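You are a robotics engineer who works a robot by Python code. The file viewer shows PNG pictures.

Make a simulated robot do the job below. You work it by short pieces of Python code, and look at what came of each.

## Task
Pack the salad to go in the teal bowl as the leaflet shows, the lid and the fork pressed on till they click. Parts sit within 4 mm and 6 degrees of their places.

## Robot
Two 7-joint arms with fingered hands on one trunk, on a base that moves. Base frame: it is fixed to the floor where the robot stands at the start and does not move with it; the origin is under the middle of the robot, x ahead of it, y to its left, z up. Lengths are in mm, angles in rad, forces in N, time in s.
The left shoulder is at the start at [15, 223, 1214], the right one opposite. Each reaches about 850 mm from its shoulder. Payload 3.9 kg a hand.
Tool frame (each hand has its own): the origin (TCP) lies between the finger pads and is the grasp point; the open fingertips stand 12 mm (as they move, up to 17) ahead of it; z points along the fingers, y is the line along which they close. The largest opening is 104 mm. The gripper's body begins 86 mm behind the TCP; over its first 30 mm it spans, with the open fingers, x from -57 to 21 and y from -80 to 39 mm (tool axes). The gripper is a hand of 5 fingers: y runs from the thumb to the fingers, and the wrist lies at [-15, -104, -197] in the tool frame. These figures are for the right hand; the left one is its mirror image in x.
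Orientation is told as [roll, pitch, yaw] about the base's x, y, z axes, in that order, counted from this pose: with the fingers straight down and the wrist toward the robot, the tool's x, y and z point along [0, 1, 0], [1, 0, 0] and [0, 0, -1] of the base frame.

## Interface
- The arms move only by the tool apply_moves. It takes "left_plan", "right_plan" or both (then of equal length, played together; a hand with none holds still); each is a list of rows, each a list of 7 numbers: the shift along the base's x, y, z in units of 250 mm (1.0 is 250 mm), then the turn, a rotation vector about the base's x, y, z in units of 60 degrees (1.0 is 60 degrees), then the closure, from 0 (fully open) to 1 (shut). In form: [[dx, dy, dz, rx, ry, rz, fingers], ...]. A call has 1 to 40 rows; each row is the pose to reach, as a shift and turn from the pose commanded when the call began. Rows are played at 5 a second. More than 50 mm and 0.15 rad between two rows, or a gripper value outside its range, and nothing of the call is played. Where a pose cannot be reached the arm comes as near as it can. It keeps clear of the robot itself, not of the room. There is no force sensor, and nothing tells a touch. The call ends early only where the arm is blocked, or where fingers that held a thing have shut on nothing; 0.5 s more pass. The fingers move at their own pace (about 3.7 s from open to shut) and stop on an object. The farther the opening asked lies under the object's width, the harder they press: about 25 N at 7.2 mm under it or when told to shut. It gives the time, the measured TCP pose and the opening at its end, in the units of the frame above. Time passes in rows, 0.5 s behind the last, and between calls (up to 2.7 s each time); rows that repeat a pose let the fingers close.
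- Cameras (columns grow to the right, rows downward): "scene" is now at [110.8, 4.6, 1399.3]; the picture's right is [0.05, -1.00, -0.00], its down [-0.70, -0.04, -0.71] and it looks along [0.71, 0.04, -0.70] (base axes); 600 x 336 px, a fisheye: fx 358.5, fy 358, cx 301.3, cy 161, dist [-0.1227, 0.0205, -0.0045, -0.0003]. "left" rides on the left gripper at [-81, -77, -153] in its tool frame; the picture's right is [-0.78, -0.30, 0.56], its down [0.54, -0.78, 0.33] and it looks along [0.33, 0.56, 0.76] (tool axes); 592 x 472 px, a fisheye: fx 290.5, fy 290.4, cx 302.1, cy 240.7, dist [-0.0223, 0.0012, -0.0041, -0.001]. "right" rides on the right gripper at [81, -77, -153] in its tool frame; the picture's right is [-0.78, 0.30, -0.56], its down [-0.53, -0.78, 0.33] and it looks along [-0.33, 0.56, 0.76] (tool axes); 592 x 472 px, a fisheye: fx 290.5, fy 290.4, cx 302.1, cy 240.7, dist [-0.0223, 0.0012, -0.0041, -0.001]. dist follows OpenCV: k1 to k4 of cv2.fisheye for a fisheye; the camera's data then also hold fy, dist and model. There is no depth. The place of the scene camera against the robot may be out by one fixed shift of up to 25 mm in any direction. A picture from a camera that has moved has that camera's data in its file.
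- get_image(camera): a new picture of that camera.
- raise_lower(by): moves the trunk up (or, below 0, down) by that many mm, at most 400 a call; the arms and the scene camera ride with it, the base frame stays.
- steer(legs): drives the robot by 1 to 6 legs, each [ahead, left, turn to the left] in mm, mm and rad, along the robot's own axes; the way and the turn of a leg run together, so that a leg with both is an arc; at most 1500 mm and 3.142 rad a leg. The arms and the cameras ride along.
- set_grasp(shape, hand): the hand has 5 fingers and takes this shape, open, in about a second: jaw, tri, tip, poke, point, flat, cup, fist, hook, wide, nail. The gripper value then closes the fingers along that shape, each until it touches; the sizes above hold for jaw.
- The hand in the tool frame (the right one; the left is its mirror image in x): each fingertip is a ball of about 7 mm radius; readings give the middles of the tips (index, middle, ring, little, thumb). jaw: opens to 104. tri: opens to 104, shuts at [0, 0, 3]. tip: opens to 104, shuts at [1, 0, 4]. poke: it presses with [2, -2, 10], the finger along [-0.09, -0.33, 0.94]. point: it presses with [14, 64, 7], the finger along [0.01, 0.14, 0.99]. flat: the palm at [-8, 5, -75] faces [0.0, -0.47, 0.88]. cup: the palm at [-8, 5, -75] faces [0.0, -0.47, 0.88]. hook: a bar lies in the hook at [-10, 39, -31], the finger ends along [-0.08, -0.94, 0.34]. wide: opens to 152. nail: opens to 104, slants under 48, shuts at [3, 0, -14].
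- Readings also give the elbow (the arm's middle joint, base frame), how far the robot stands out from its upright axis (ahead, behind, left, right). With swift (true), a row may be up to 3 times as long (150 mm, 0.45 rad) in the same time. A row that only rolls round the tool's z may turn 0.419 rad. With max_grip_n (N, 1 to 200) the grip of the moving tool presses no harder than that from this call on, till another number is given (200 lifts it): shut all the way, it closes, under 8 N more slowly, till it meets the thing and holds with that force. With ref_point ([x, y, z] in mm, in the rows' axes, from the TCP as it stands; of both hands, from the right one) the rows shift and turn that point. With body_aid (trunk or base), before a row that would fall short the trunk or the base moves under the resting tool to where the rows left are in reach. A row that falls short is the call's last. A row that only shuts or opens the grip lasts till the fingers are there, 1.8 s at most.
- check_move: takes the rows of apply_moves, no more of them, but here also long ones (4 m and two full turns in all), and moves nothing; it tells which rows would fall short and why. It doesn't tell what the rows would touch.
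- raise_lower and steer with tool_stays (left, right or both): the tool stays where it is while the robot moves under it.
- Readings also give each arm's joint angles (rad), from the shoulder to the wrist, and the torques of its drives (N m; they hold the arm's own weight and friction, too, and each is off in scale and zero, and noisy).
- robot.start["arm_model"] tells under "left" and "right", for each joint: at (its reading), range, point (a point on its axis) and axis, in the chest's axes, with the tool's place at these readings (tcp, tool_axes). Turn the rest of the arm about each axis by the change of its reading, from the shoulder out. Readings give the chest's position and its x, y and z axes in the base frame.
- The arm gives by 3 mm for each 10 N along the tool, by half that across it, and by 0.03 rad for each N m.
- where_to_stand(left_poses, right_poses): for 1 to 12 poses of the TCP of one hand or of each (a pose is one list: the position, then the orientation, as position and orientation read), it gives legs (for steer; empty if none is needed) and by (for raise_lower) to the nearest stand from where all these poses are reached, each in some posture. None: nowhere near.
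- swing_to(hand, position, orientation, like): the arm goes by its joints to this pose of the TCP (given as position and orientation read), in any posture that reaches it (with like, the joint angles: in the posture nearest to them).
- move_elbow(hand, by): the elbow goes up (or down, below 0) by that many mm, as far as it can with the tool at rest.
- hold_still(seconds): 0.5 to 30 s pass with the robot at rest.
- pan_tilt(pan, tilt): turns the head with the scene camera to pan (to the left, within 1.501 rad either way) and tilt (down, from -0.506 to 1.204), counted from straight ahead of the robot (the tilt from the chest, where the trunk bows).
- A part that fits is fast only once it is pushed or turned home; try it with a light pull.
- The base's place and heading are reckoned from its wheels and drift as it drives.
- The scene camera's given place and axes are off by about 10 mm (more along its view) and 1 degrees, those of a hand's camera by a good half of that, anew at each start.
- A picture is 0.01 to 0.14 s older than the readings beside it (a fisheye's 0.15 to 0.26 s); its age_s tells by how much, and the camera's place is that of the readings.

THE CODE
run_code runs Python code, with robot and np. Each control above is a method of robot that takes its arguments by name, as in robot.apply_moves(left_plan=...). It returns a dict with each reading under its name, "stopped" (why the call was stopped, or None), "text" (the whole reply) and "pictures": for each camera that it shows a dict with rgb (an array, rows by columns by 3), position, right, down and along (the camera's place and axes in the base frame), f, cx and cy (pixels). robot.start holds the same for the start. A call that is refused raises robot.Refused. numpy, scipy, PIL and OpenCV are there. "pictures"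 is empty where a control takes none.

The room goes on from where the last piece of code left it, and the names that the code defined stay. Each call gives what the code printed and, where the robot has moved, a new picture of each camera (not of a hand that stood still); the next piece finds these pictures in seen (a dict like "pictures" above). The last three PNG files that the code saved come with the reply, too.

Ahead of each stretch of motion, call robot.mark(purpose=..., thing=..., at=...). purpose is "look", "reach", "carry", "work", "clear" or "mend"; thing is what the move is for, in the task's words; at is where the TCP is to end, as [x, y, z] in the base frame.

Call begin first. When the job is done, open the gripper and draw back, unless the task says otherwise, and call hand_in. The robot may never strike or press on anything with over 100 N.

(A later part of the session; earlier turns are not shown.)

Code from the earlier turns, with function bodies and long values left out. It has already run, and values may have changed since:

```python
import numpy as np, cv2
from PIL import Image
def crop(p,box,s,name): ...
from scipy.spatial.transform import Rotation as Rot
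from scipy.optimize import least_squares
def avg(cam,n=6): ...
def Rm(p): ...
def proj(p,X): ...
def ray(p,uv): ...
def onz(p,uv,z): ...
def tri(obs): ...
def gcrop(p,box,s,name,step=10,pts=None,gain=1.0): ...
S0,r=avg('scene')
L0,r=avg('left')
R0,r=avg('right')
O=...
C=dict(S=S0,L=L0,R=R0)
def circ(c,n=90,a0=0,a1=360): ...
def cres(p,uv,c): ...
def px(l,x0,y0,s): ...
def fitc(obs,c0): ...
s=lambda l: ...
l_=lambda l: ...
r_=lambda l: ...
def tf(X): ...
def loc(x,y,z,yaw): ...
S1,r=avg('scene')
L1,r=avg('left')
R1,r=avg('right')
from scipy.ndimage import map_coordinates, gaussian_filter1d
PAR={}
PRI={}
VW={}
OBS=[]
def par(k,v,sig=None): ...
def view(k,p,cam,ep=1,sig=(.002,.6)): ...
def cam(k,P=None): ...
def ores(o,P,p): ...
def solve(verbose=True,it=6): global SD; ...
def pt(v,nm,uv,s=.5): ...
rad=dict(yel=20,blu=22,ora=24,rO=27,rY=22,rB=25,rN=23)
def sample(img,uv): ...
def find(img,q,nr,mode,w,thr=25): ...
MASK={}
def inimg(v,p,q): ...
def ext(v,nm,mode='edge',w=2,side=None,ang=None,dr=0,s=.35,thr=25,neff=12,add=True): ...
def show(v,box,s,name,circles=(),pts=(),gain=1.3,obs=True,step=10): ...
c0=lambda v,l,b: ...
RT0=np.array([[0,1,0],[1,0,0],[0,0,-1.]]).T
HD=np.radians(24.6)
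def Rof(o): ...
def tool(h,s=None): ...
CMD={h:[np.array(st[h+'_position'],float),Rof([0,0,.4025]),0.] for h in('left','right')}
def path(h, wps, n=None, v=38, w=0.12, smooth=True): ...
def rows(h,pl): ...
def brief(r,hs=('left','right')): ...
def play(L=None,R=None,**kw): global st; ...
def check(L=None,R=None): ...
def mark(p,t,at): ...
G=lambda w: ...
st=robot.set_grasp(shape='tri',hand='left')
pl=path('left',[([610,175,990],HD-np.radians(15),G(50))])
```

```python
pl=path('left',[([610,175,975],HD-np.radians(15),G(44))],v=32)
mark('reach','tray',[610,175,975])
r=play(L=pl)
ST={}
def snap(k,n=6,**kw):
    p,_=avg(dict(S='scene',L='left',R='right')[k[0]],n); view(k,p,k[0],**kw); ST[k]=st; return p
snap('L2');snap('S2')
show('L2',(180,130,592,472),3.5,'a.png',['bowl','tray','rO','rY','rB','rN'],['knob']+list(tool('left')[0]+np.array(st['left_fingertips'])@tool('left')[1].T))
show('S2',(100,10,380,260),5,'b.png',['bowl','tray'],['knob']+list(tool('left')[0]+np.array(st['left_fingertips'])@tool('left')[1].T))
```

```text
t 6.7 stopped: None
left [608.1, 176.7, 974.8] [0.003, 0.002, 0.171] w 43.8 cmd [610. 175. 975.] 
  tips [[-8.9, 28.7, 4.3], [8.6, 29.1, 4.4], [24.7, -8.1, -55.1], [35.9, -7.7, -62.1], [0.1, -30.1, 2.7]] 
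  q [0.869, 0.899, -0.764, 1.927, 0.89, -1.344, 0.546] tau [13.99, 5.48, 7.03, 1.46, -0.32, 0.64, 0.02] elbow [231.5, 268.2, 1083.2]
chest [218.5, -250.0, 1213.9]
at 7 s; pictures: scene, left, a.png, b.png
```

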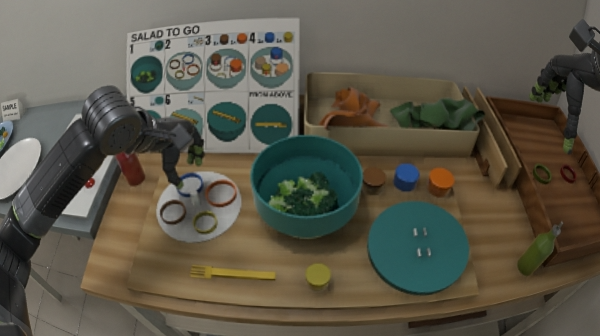

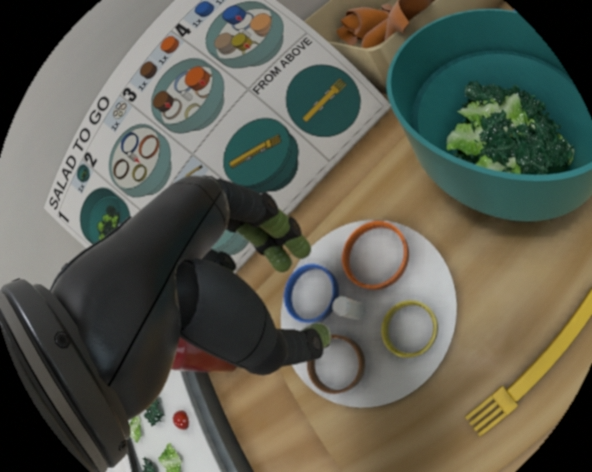

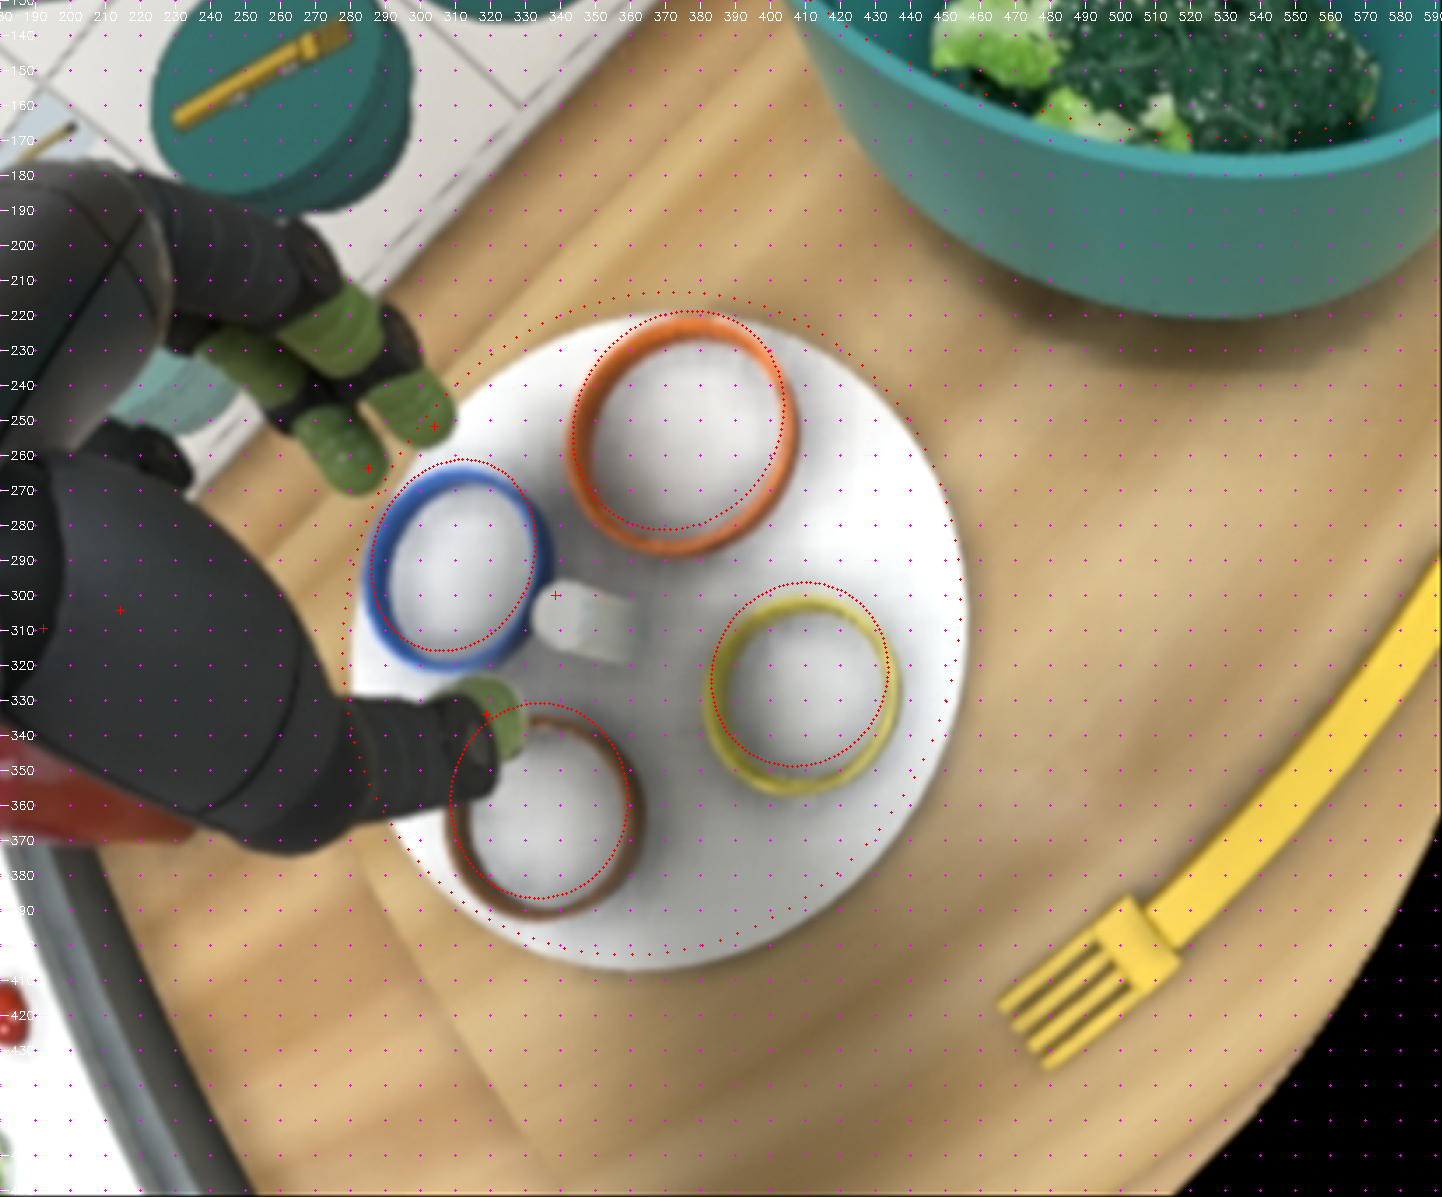

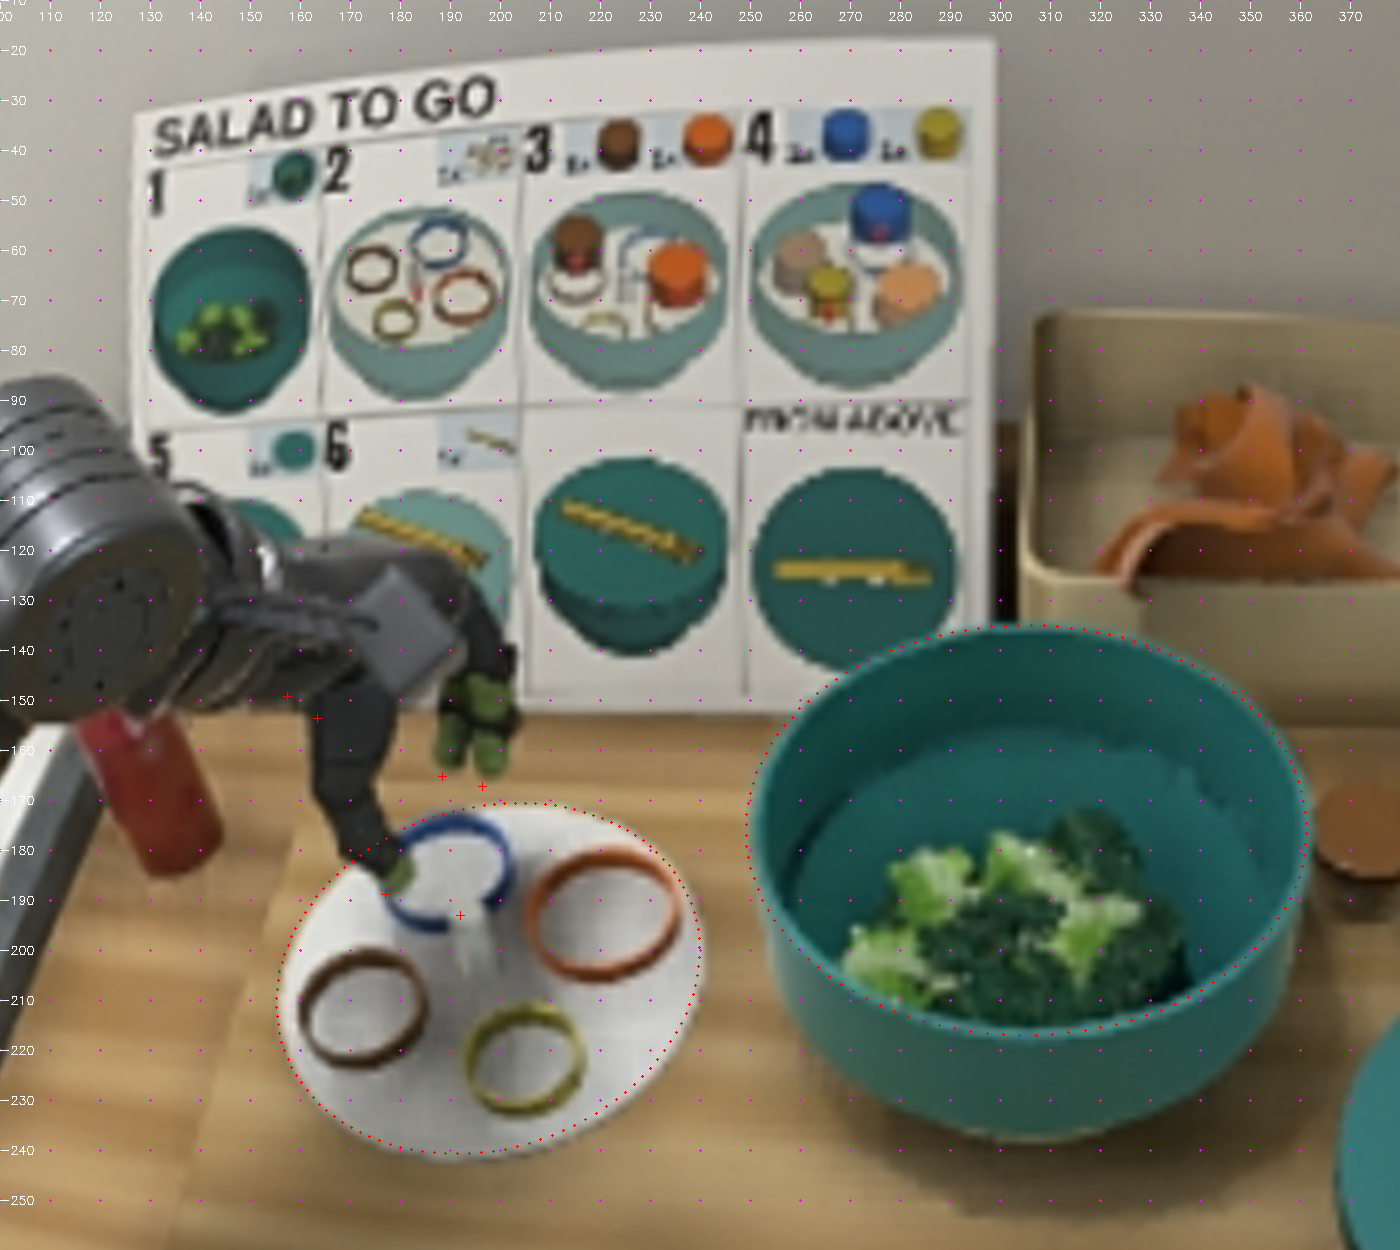

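```python
_find=find
def find(img,q,nr,mode,w,thr=25):
    if mode=='teal':
        f=img.astype(float); c=f[...,0]-(f[...,1]+f[...,2])/2
        return _find(np.stack([c,c*0,c*0],-1),q,nr,'edge',w,thr*.5)
    return _find(img,q,nr,mode,w,thr)
def tipobs(v,h,i,uv,s,state=None):
    s_=state or ST[v]; T,Rr=tool(h,s_); X=T+Rr@np.array(s_[h+'_fingertips'][i]); uv=np.array(uv,float)
    OBS.append(dict(v=v,t='f',n=[],uv=uv,s=s,tip=(h,i),f=lambda P,p,X=X,uv=uv,s=s:(proj(p,X)[0]-uv)/s))
b=(180,130,3.5)
for i,q in((0,(423,414)),(1,(355,463)),(4,(492,716))): tipobs('L2','left',i,px(q,*b),1.5)
for i,q in((0,(490,757)),(1,(450,753)),(4,(392,872))): tipobs('S2','left',i,px(q,100,10,5),1.)
for k,q in dict(knob=(560,615),rO=(683,438),rY=(802,694),rB=(457,571),rN=(545,818),fneck=(1162,927)).items(): pt('L2',k,px(q,*b),.7)
pt('L2','lfBR',(390.5,106),1.5)
solve(False)
MASK['L2']=[[(0,280),(190,170),(260,188),(312,245),(310,258),(285,274),(260,300),(275,326),(328,320),(333,345),(320,360),(262,378),(100,472),(0,472)]]
for rep in range(2):
    for v in VW:
        ext(v,'bowl','teal',side='far',w=2.5); ext(v,'bowl','bright',side='near',dr=-1.5,thr=8,s=.5,w=3); ext(v,'lid','teal',side='far'); ext(v,'tray',side='far' if v!='L1' else None)
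    for k in('rO','rY','rB','rN'): ext('L2',k,'dark',w=3,neff=6,thr=6,s=.8); ext('S2',k,'dark',w=2.5,neff=6,thr=10)
    for k in('yel','blu','ora'): ext('S2',k,neff=6)
    solve(rep==1)
print([(o['v'],o['n'],round(float(np.median(np.abs(o['r']))*o['s']),2)) for o in OBS if o['t']=='c' and (o['v'][1]=='2' or o['n']=='bowl')])
print([(o['v'],o.get('tip'),o['r']*o['s']) for o in OBS if o['t']=='f'])
tips=lambda h,s=None:list(tool(h,s)[0]+np.array((s or st)[h+'_fingertips'])@tool(h,s)[1].T)
show('L2',(230,0,592,450),3,'a.png',['bowl','tray','rO','rY','rB','rN'],['knob']+tips('left'))
print({k:np.round(PAR[k]*[1e3,1e3,1e3,1,1,1],1) for k in PAR if k[0]=='v'})
```

```text
cS [ -8.99   5.36   5.92 -10.47  -3.42 -18.09] +- [1.92 3.13 2.92 2.15 1.33 2.75]
cL [-5.1  -3.11 -3.95  1.28  3.14  5.21] +- [2.43 2.37 3.04 0.81 0.91 2.42]
cR [-3.07  3.28  1.53 -0.68  0.12  2.99] +- [2.93 2.55 3.09 2.27 1.7  2.29]
b0 [ 3.67  2.14 -0.01] +- [0.82 1.25 0.  ]
knob [607.74 178.67 913.43] +- [1.14 1.51 2.36]
yel [562.35 -98.88 911.44  19.71] +- [1.41 1.51 2.06 0.13]
blu [ 839.34 -172.46  910.41   25.26] +- [1.89 1.73 2.05 0.15]
ora [ 855.89 -245.16  911.81   27.83] +- [2.12 1.89 2.09 0.18]
c1 [ 714.25 -223.97  898.56] +- [1.93 1.75 2.26]
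c2 [ 722.24 -241.1   898.55] +- [1.98 1.79 2.27]
c3 [ 674.68 -242.09  898.08] +- [1.93 1.77 2.26]
c4 [ 682.49 -259.44  897.89] +- [1.98 1.81 2.27]
fend [541.44 -32.23 886.07] +- [1.35 1.51 2.32]
rO [650.3  146.97 884.9   29.63] +- [1.1  1.35 2.07 0.15]
rY [577.02 134.92 884.19  21.57] +- [1.06 1.37 2.08 0.14]
rB [638.2  220.17 885.01  27.44] +- [1.18 1.46 2.19 0.19]
rN [564.97 208.35 884.98  25.67] +- [1.07 1.43 2.11 0.15]
fneck [496.19  66.97 885.04] +- [1.18 1.48 2.28]
brn [ 799.71 -112.03  911.09   23.88] +- [1.68 1.6  2.07 0.17]
brdFR [ 642.59 -383.89  874.31] +- [2.47 2.24 2.93]
lfBR [831.99  67.55 869.36] +- [1.97 1.72 2.98]
bowl [692.36 -17.2  983.4   93.23] +- [1.26 1.38 1.92 0.3 ]
lid [ 698.21 -241.79  892.08   98.39] +- [1.88 1.73 2.1  0.39]
tray [607.67 177.6  881.54  88.42] +- [1.06 1.36 2.07 0.32]
[('S0', 'bowl', 0.15), ('S0', 'bowl', 0.24), ('L0', 'bowl', 0.14), ('L0', 'bowl', 0.09), ('R0', 'bowl', 0.14), ('R0', 'bowl', 0.1), ('S1', 'bowl', 0.08), ('S1', 'bowl', 0.09), ('L1', 'bowl', 0.15), ('R1', 'bowl', 0.13), ('R1', 'bowl', 0.11), ('L2', 'bowl', 0.09), ('L2', 'bowl', 0.21), ('L2', 'tray', 0.15), ('S2', 'bowl', 0.1), ('S2', 'bowl', 0.08), ('S2', 'lid', 0.06), ('S2', 'tray', 0.16), ('L2', 'rO', 1.02), ('S2', 'rO', 0.13), ('L2', 'rY', 1.09), ('S2', 'rY', 0.13), ('L2', 'rB', 0.79), ('S2', 'rB', 0.08), ('L2', 'rN', 0.74), ('S2', 'rN', 0.14), ('S2', 'yel', 0.1), ('S2', 'blu', 0.14), ('S2', 'ora', 0.11)]
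[('L2', ('left', 0), array([0.55, 0.75])), ('L2', ('left', 1), array([ 0.59, -0.71])), ('L2', ('left', 4), array([-3.72, -0.36])), ('S2', ('left', 0), array([-0.12,  1.41])), ('S2', ('left', 1), array([0.01, 0.21])), ('S2', ('left', 4), array([0.23, 0.04]))]
{'vS0': array([-0.9,  2.4, -0.1,  0.5,  0.2, -0.5]), 'vL0': array([-0.1, -1.4,  1.1, -0.4,  0.1,  0.1]), 'vR0': array([ 0.3,  1.5,  1.3,  0.2, -0.4, -0. ]), 'vS1': array([ 0.3, -0.9,  0.5, -0.1, -0.2,  0.4]), 'vL1': array([-2.2,  0.8,  0.1,  0.5, -0. , -0.1]), 'vR1': array([-0.5, -1.3, -1.2, -0.2,  0.4,  0.1]), 'vL2': array([ 1.9,  0.4, -1.5, -0. ,  0. ,  0.1]), 'vS2': array([ 0.3, -1.3, -0.2, -0.4, -0. ,  0.1])}
at 7 s; pictures: a.png
```

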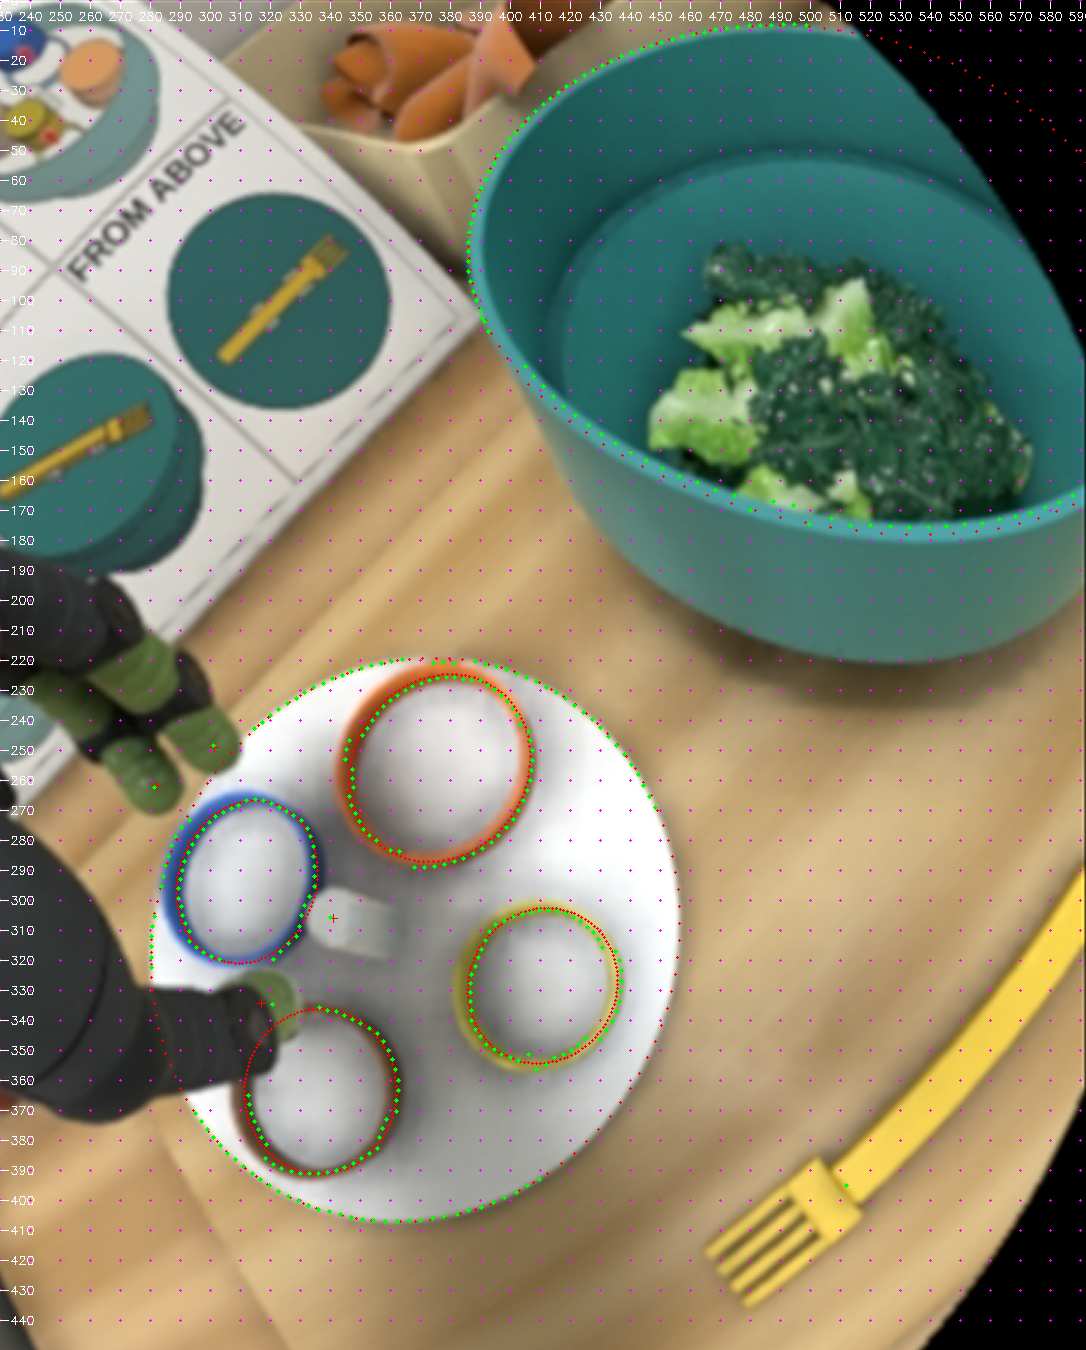

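```python
_find2=find
def find(img,q,nr,mode,w,thr=25):
    if mode in('fall','rise'):
        s=np.arange(-w-2,w+2.01,.25); prof=sample(img,q[:,None,:]+s[None,:,None]*nr[:,None,:]).mean(2); out=[];ok=[]
        for i in range(len(q)):
            g=gaussian_filter1d(prof[i],3,order=1)*12*1.7*(-1 if mode=='fall' else 1)
            j=8+np.argmax(g[8:-8]); good=8<j<len(s)-9 and g[j]>thr
            d=0.5*(g[j-1]-g[j+1])/(g[j-1]-2*g[j]+g[j+1]-1e-9) if good else 0
            out.append(q[i]+(s[j]+d*.25)*nr[i]); ok.append(good)
        return np.array(out),np.array(ok),None
    return _find2(img,q,nr,mode,w,thr)
def drop(v,n): OBS[:]=[o for o in OBS if not(o['v']==v and o['n']==n)]
for k,q in dict(rO=(683,438),rY=(802,694),rB=(457,571),rN=(545,818)).items(): drop('L2',k); pt('L2',k,px(q,*b),1.)
for rep in range(2):
    for v in VW:
        ext(v,'bowl','teal',side='far',w=2.5); 
        if v=='L2': ext(v,'bowl','fall',side='near',w=4)
        else: ext(v,'bowl','bright',side='near',dr=-2,thr=8,s=.5,w=3)
    ext('L1','bowl','teal',w=2.5); OBS[:]=[o for o in OBS if not(o['v']=='L1' and o['n']=='bowl' and o['side']=='far')]
    solve(['cS','cL','cR','knob','tray','bowl','lid','brdFR','fneck','fend'] if rep else False)
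c=PAR['bowl']
def fitzr(obs,c,z0,r0):
    r=least_squares(lambda x:np.concatenate([cres(p,uv,[c[0],c[1],x[0],x[1]]) for p,uv in obs]),[z0,r0],loss='soft_l1'); return r.x,r.fun
print('ledge inner',fitzr([c0('L2',[(562,360),(620,225),(790,160),(950,210)],(230,0,3)),c0('L1',[(590,690),(890,365),(1148,640),(850,983)],(305,180,4.5))],c,940,83))
print('knob dia',np.linalg.norm(np.diff(onz(cam('L2'),px([(567,580),(560,648)],*b),PAR['knob'][2]),axis=0)))
print(onz(cam('L2'),px([(606,628)],*b),PAR['tray'][2]))
```

```text
cS [ -9.83   5.29   8.02 -10.44  -3.39 -18.87] +- [1.92 3.12 2.91 2.16 1.33 2.75]
cL [-8.13 -2.4  -1.81  1.08  2.08  5.5 ] +- [2.42 2.34 3.04 0.8  0.91 2.4 ]
cR [-4.79  2.56  2.52 -0.22  0.58  3.14] +- [2.92 2.54 3.09 2.27 1.7  2.28]
knob [607.72 179.26 912.76] +- [1.13 1.51 2.35]
tray [607.42 178.26 880.77  88.67] +- [1.05 1.36 2.06 0.32]
bowl [692.46 -17.11 981.93  93.71] +- [1.25 1.38 1.91 0.31]
lid [ 697.86 -242.22  890.3    98.73] +- [1.87 1.73 2.09 0.39]
brdFR [ 641.83 -384.72  872.53] +- [2.47 2.24 2.93]
fneck [495.68  67.26 884.69] +- [1.17 1.47 2.27]
fend [540.87 -31.97 885.22] +- [1.34 1.51 2.32]
ledge inner (array([931.46,  84.33]), array([ 0.55, -0.54, -0.43,  3.14,  0.8 , -0.52, -0.12, -0.86]))
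knob dia 16.055810693284904
[[609.85 182.39 880.77]]
at 7 s; pictures: none, as the robot has not moved
```

```python
OFF={'left':np.array([1.3,-1.2,0.]),'right':np.zeros(3)}
yw=HD-np.radians(15); tg=np.array([606.1,178.3,905.])
mark('reach','tray',tg)
pl=path('left',[(tg+OFF['left'],yw,G(34))],v=22); pl+=[(pl[-1][0],pl[-1][1],1.0)]
r=play(L=pl,max_grip_n=18)
snap('L3');snap('S3')
show('L3',(200,150,480,420),4,'a.png',['tray'],['knob']+tips('left'))
```

```text
t 9.8 stopped: None
left [606.2, 179.9, 904.5] [0.003, 0.002, 0.171] w 0.1 cmd [607.4 177.1 905. ] 
  tips [[-9.9, 1.8, 3.5], [8.5, 2.0, 4.1], [24.9, -6.1, -56.9], [36.0, -8.3, -62.4], [0.0, -5.0, 2.1]] 
  q [0.731, 0.892, -0.803, 1.876, 0.78, -1.185, 0.545] tau [13.26, 5.48, 6.68, 2.25, -0.31, 0.57, -0.01] elbow [212.0, 256.4, 1058.1]
chest [218.4, -250.0, 1213.9]
at 10 s; pictures: scene, left, a.png
```

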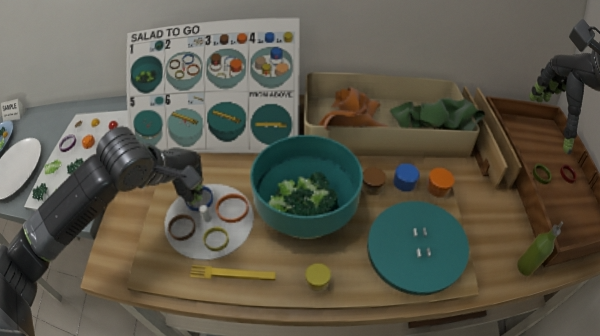

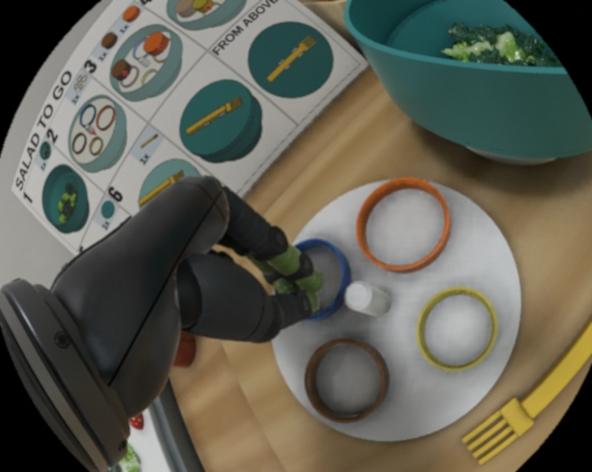

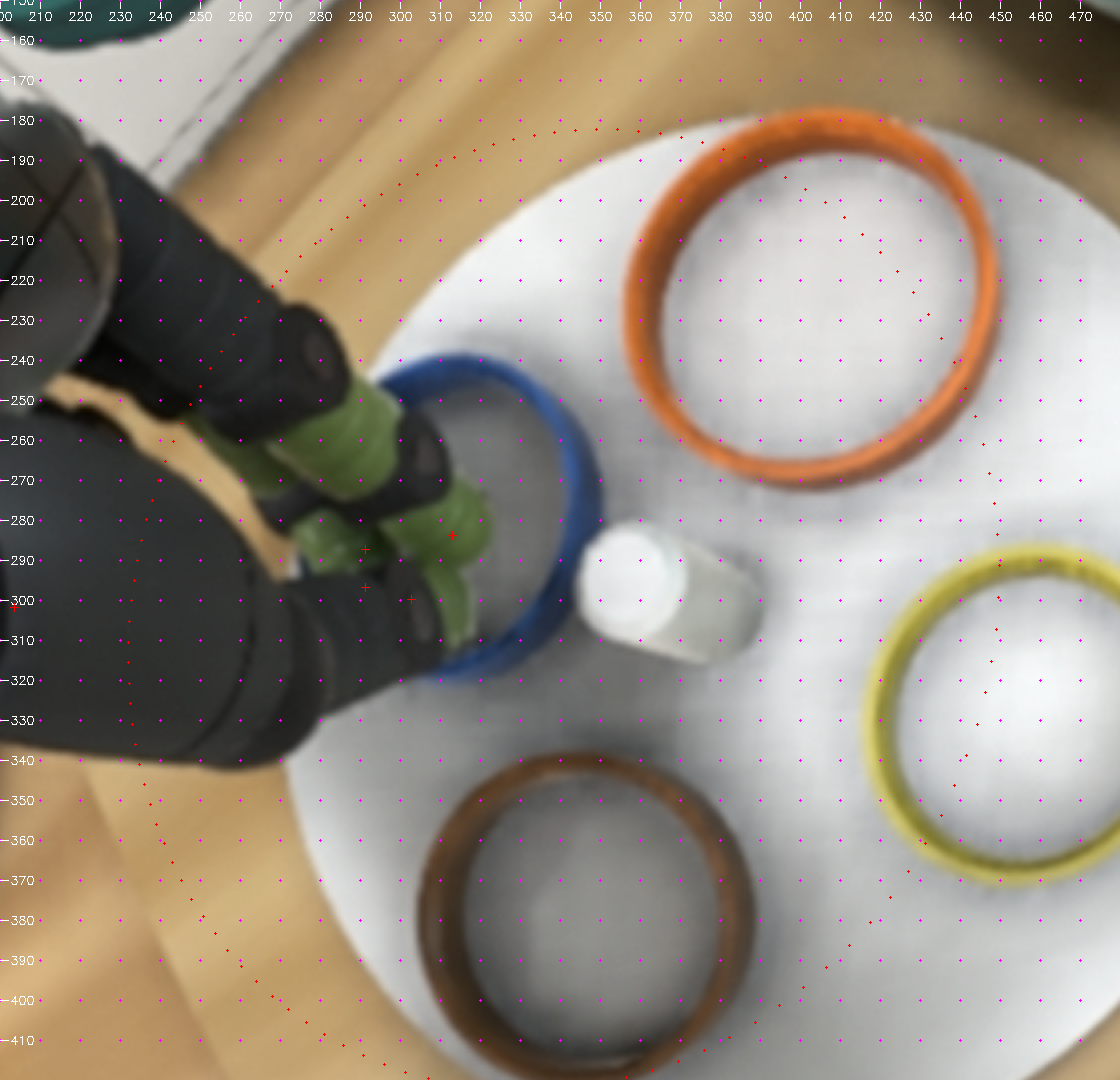

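```python
b3=(200,150,4)
par('knob2',onz(cam('L3'),px((633,580),*b3),912.8)[0]); pt('L3','knob2',px((633,580),*b3),.7)
par('tray2',list(PAR['knob2'][:2])+list(PAR['tray'][2:]))
def tie(keys,f): OBS.append(dict(v=None,t='f',n=keys,s=1,f=lambda P,p:np.atleast_1d(f(P))))
tie(['tray','tray2'],lambda P:(P['tray'][2:]-P['tray2'][2:])/.05)
tie(['knob','knob2'],lambda P:(P['knob'][2:]-P['knob2'][2:])/.05)
tie(['knob','tray'],lambda P:(P['knob'][:2]-P['tray'][:2])/.1)
tie(['knob2','tray2'],lambda P:(P['knob2'][:2]-P['tray2'][:2])/.1)
MASK['L3']=[[(0,280),(190,170),(225,183),(300,240),(326,280),(320,316),(265,346),(180,335),(100,472),(0,472)]]
MASK['S3']=[[(0,250),(100,125),(200,150),(208,200),(190,212),(170,185),(0,336)]]
for rep in range(3):
    for v in('L3','S3'):
        w=5 if rep==0 and v=='L3' else 2.5
        ext(v,'tray2',side='far',w=w); ext(v,'bowl','teal',side='far',w=w)
    ext('L3','bowl','fall',side='near',w=4); ext('S3','bowl','bright',side='near',dr=-2,thr=8,s=.5,w=3); ext('S3','lid','teal',side='far')
    solve(['cS','cL','knob','tray','knob2','tray2','bowl','vL3'] if rep==2 else False)
T,Rr=tool('left'); print((PAR['knob']-T)@Rr,(PAR['knob2']-T)@Rr)
z=PAR['rO'][2]; k2=PAR['tray2']
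for nm,q in(('O',(404,225)),('Y',(457.5,329)),('N',(347,380))):
    X=onz(cam('L3'),q,z)[0]-k2[:3]; print(nm,np.hypot(*X[:2]),np.degrees(np.arctan2(X[1],X[0])))
show('L3',(230,0,592,472),3,'a.png',['bowl','tray2'],['knob2','fneck']+tips('left'))
show('S3',(130,130,290,290),6,'b.png',['tray2'],['knob2','fneck','fend']+tips('left'))
```

```text
cS [ -9.23   5.12   8.08 -10.32  -3.1  -20.11] +- [1.71 2.98 2.75 2.09 1.23 2.58]
cL [-7.59 -3.55 -2.01  1.1   2.39  4.38] +- [2.24 2.1  2.89 0.71 0.82 2.36]
knob [607.4  178.18 913.86] +- [1.02 1.32 2.  ]
tray [607.4  178.16 880.67  88.85] +- [1.02 1.32 1.94 0.25]
knob2 [587.61 138.86 913.86] +- [1.11 1.33 2.  ]
tray2 [587.61 138.86 880.67  88.85] +- [1.11 1.33 1.94 0.26]
bowl [692.44 -17.64 982.2   93.87] +- [1.21 1.35 1.85 0.24]
vL3 [-0.34 -1.15  0.37 -0.37  0.56 -0.62] +- [1.56 1.7  1.6  0.45 0.46 0.46]
[-1.87  0.87 -9.37] [-37.25 -25.32  -9.42]
O 52.495228196097266 -37.41616059556075
Y 53.127270274223 -126.57871667580311
N 52.46837818853184 144.2109379179671
at 10 s; pictures: a.png, b.png
```

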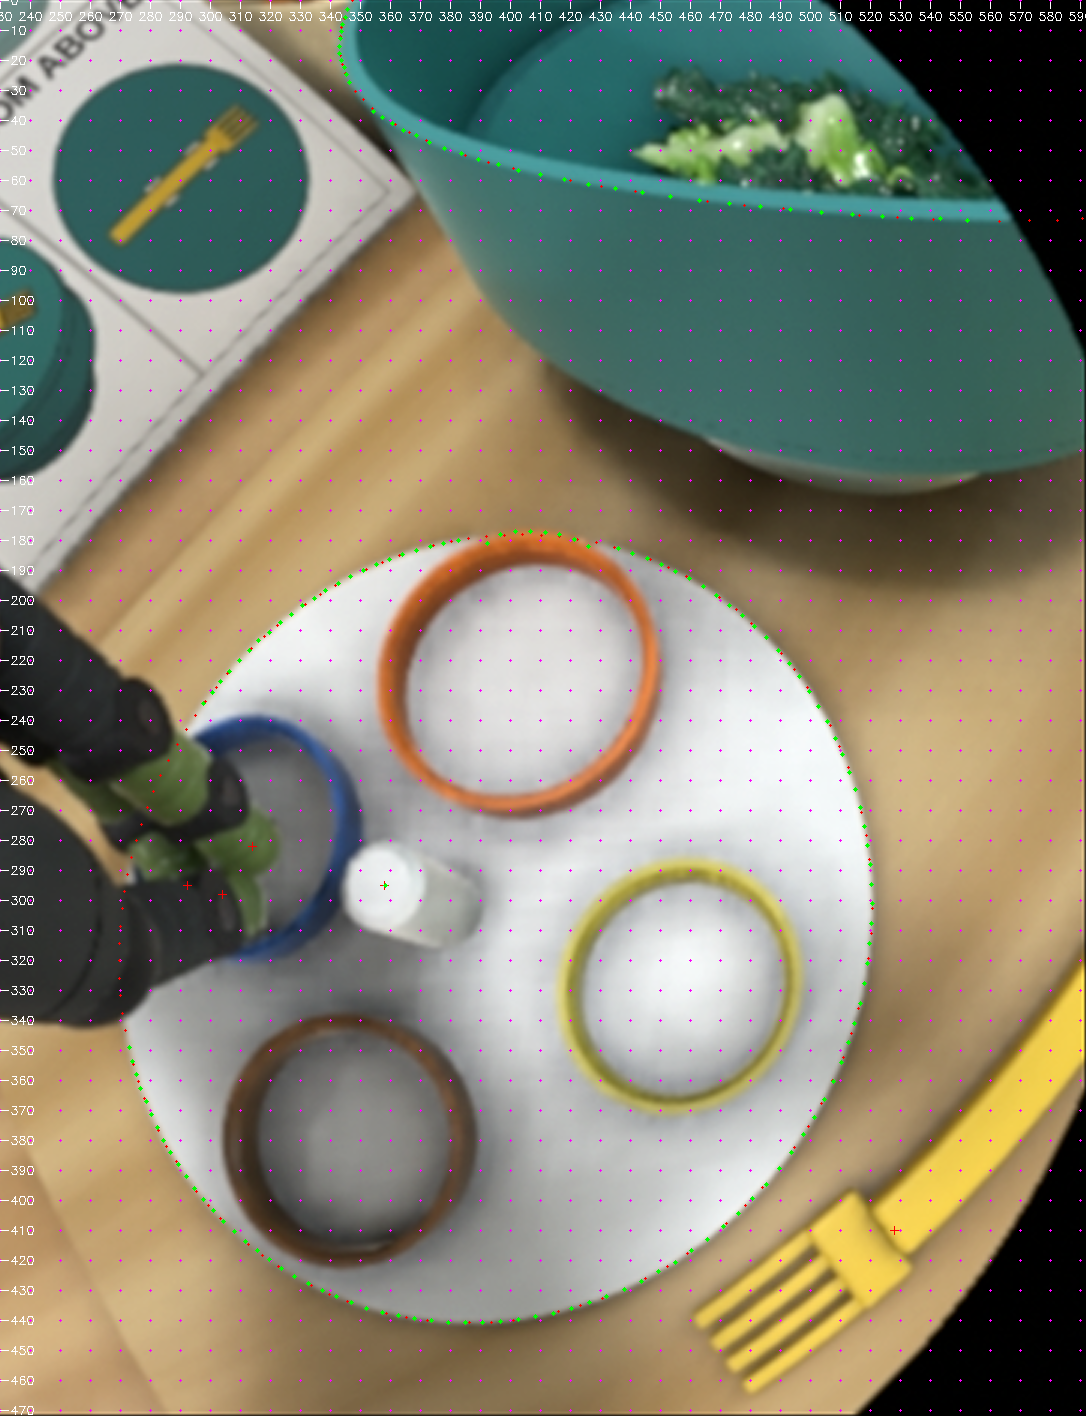

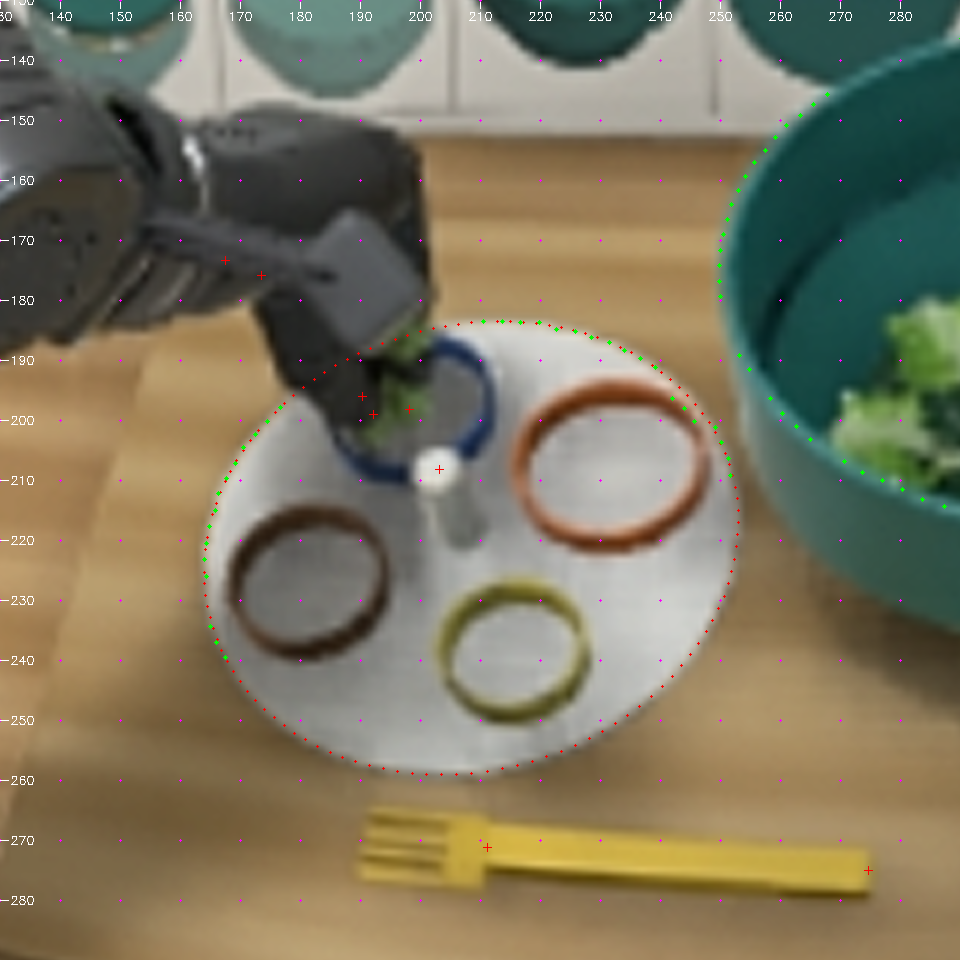

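```python
def tcp_for(X,local,yaw): return np.array(X[:3],float)-Rof([0,0,yaw]).as_matrix()@RT0@np.array(local,float)
OFF['left']=np.array([1.4,-2.4,0.3])
yw=HD-np.radians(15)
tg=tcp_for(PAR['knob2'],[0.8,1,-11],yw); print(tg)
mark('mend','tray',tg)
c=CMD['left'][0]
pl=path('left',[(c+[0,0,30],yw,G(8)),(tg+OFF['left']+[0,0,36],yw,G(30))],v=14)
e=pl[-1]
pl+=[(e[0]+[0,0,-dz],e[1],G(30)) for dz in(3,8,18,29,36)]
r=play(L=pl,max_grip_n=200)
snap('L4')
T,Rr=tool('left'); print((PAR['knob2']-T)@Rr)
show('L4',(240,220,380,360),8,'a.png',[list(PAR['knob2'])+[8]],['knob2']+tips('left'),gain=1.8)
```

```text
[586.76 137.9  902.86]
t 12.9 stopped: None
left [585.6, 135.7, 903.7] [0.003, 0.002, 0.171] w 29.6 cmd [588.16 135.5  903.16] 
  tips [[-8.7, 22.0, 3.9], [9.5, 22.4, 4.3], [24.9, -7.1, -55.5], [36.8, -8.0, -62.5], [0.3, -22.1, 2.6]] 
  q [0.682, 0.883, -0.819, 2.023, 0.691, -1.258, 0.67] tau [13.04, 5.1, 6.48, 1.84, -0.44, 0.56, -0.03] elbow [209.0, 255.5, 1048.4]
chest [218.3, -250.2, 1213.9]
[  2.8    2.5  -10.16]
at 13 s; pictures: scene, left, a.png
```

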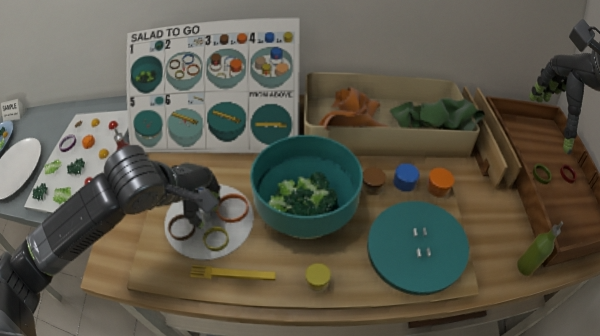

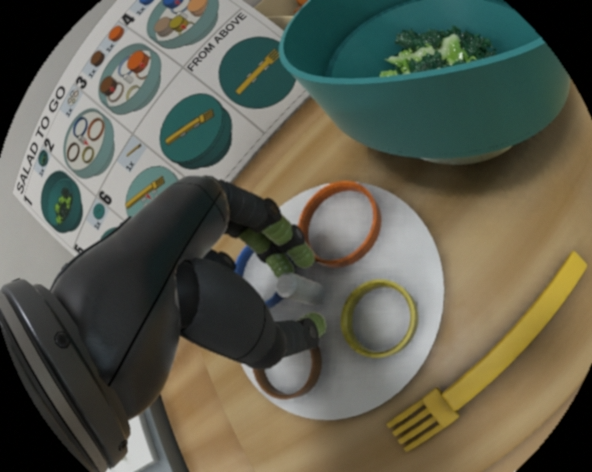

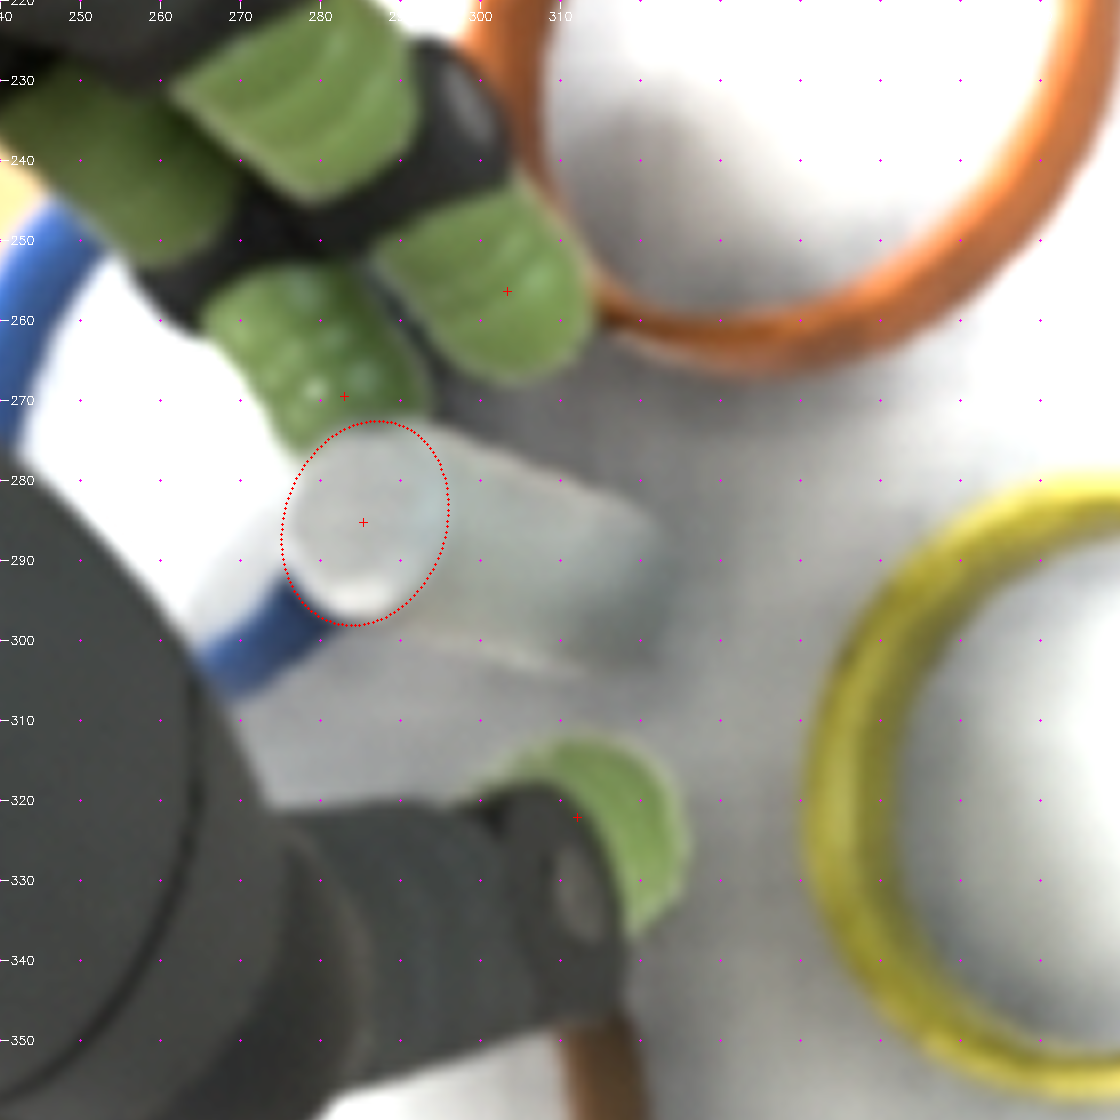

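```python
c=CMD['left'][0]+Rr@np.array([1.7,1.2,0])
mark('mend','tray',c)
R_=CMD['left'][1]
r=play(L=[(c,R_,G(24)),(c,R_,G(7))],max_grip_n=6)
snap('L5')
T,Rr=tool('left'); print((PAR['knob2']-T)@Rr)
show('L5',(240,220,380,360),7,'a.png',[list(PAR['knob2'])+[7.5]],['knob2']+tips('left'),gain=1.8)
```

```text
t 14.3 stopped: None
left [586.5, 137.1, 903.1] [0.003, 0.001, 0.171] w 13.7 cmd [589.05 137.38 903.16] 
  tips [[-8.4, 13.1, 2.7], [9.3, 13.1, 4.0], [24.7, -7.3, -60.9], [37.3, -6.4, -66.6], [-0.4, -12.6, 1.2]] 
  q [0.686, 0.883, -0.817, 2.018, 0.696, -1.257, 0.665] tau [12.35, 6.0, 5.7, 2.4, -0.37, 0.5, 0.03] elbow [210.0, 251.3, 1050.8]
chest [218.4, -250.2, 1213.9]
[  1.57   1.38 -10.76]
at 14 s; pictures: scene, left, a.png
```

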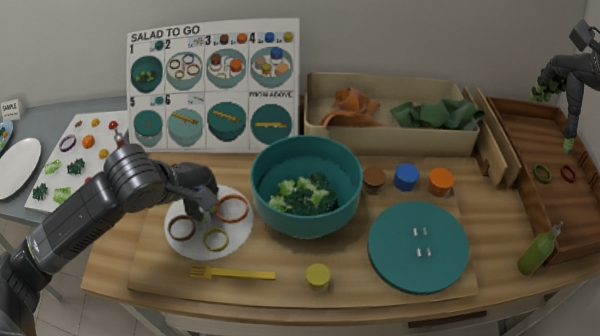

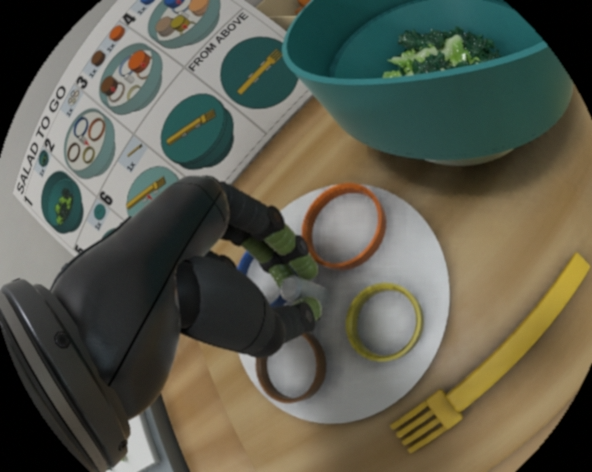

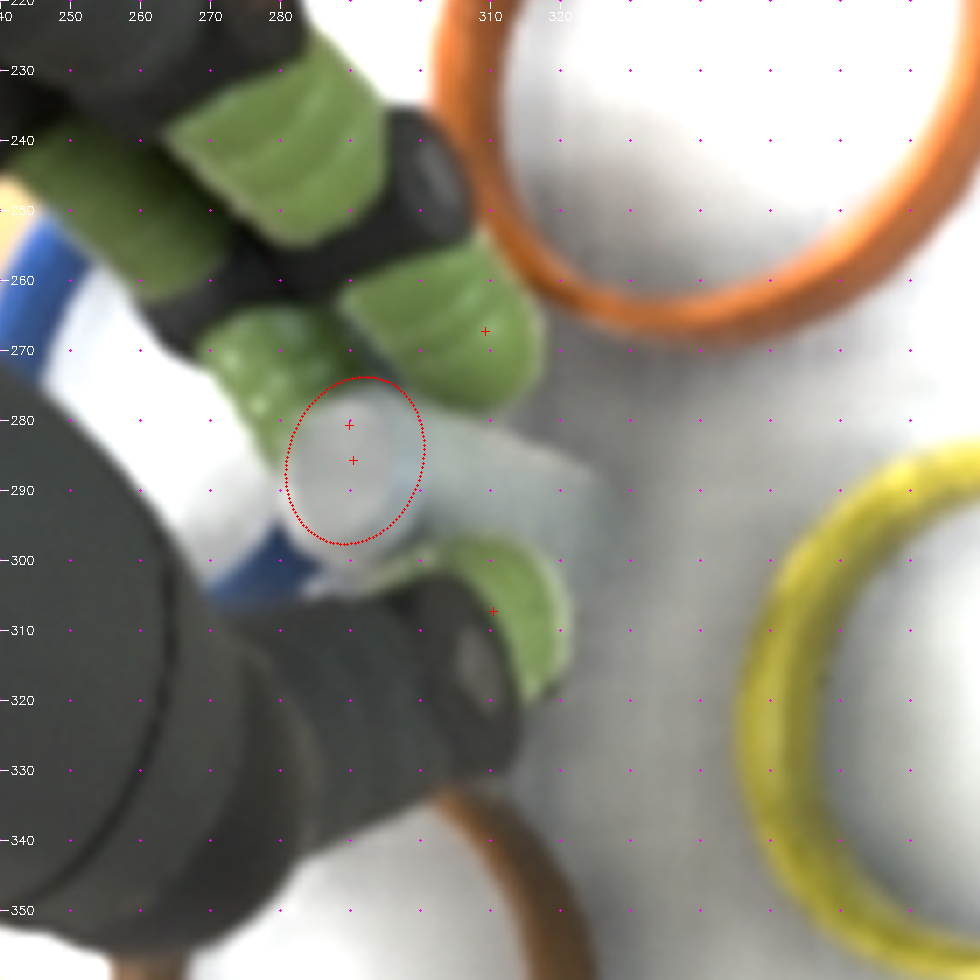

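```python
g=CMD['left'][2]; c=CMD['left'][0]
away=np.r_[(PAR['tray2']-PAR['bowl'])[:2],0]; away/=np.linalg.norm(away)
mark('carry','tray',c+[0,0,30]+5*away)
r=play(L=[(c+[0,0,dz]+away*dz/6,R_,g) for dz in(4,12,22,30)])
snap('L6');snap('S6')
T,Rr=tool('left')
show('L6',(220,160,480,440),4,'a.png',[list(T+[0,0,-22.4])+[88.85]],tips('left'),gain=1.3)
```

```text
t 15.6 stopped: None
left [586.5, 141.8, 934.6] [0.003, 0.002, 0.171] w 13.6 cmd [586.27 141.54 933.16] 
  tips [[-7.8, 12.5, 3.4], [9.3, 13.1, 4.0], [25.1, -3.6, -63.9], [38.0, -5.9, -70.0], [-1.2, -11.4, 2.0]] 
  q [0.752, 0.911, -0.805, 2.046, 0.77, -1.307, 0.661] tau [12.56, 4.72, 6.88, 1.83, -0.56, 0.73, -0.07] elbow [211.5, 262.0, 1065.3]
chest [218.5, -250.0, 1214.0]
at 16 s; pictures: scene, left, a.png
```

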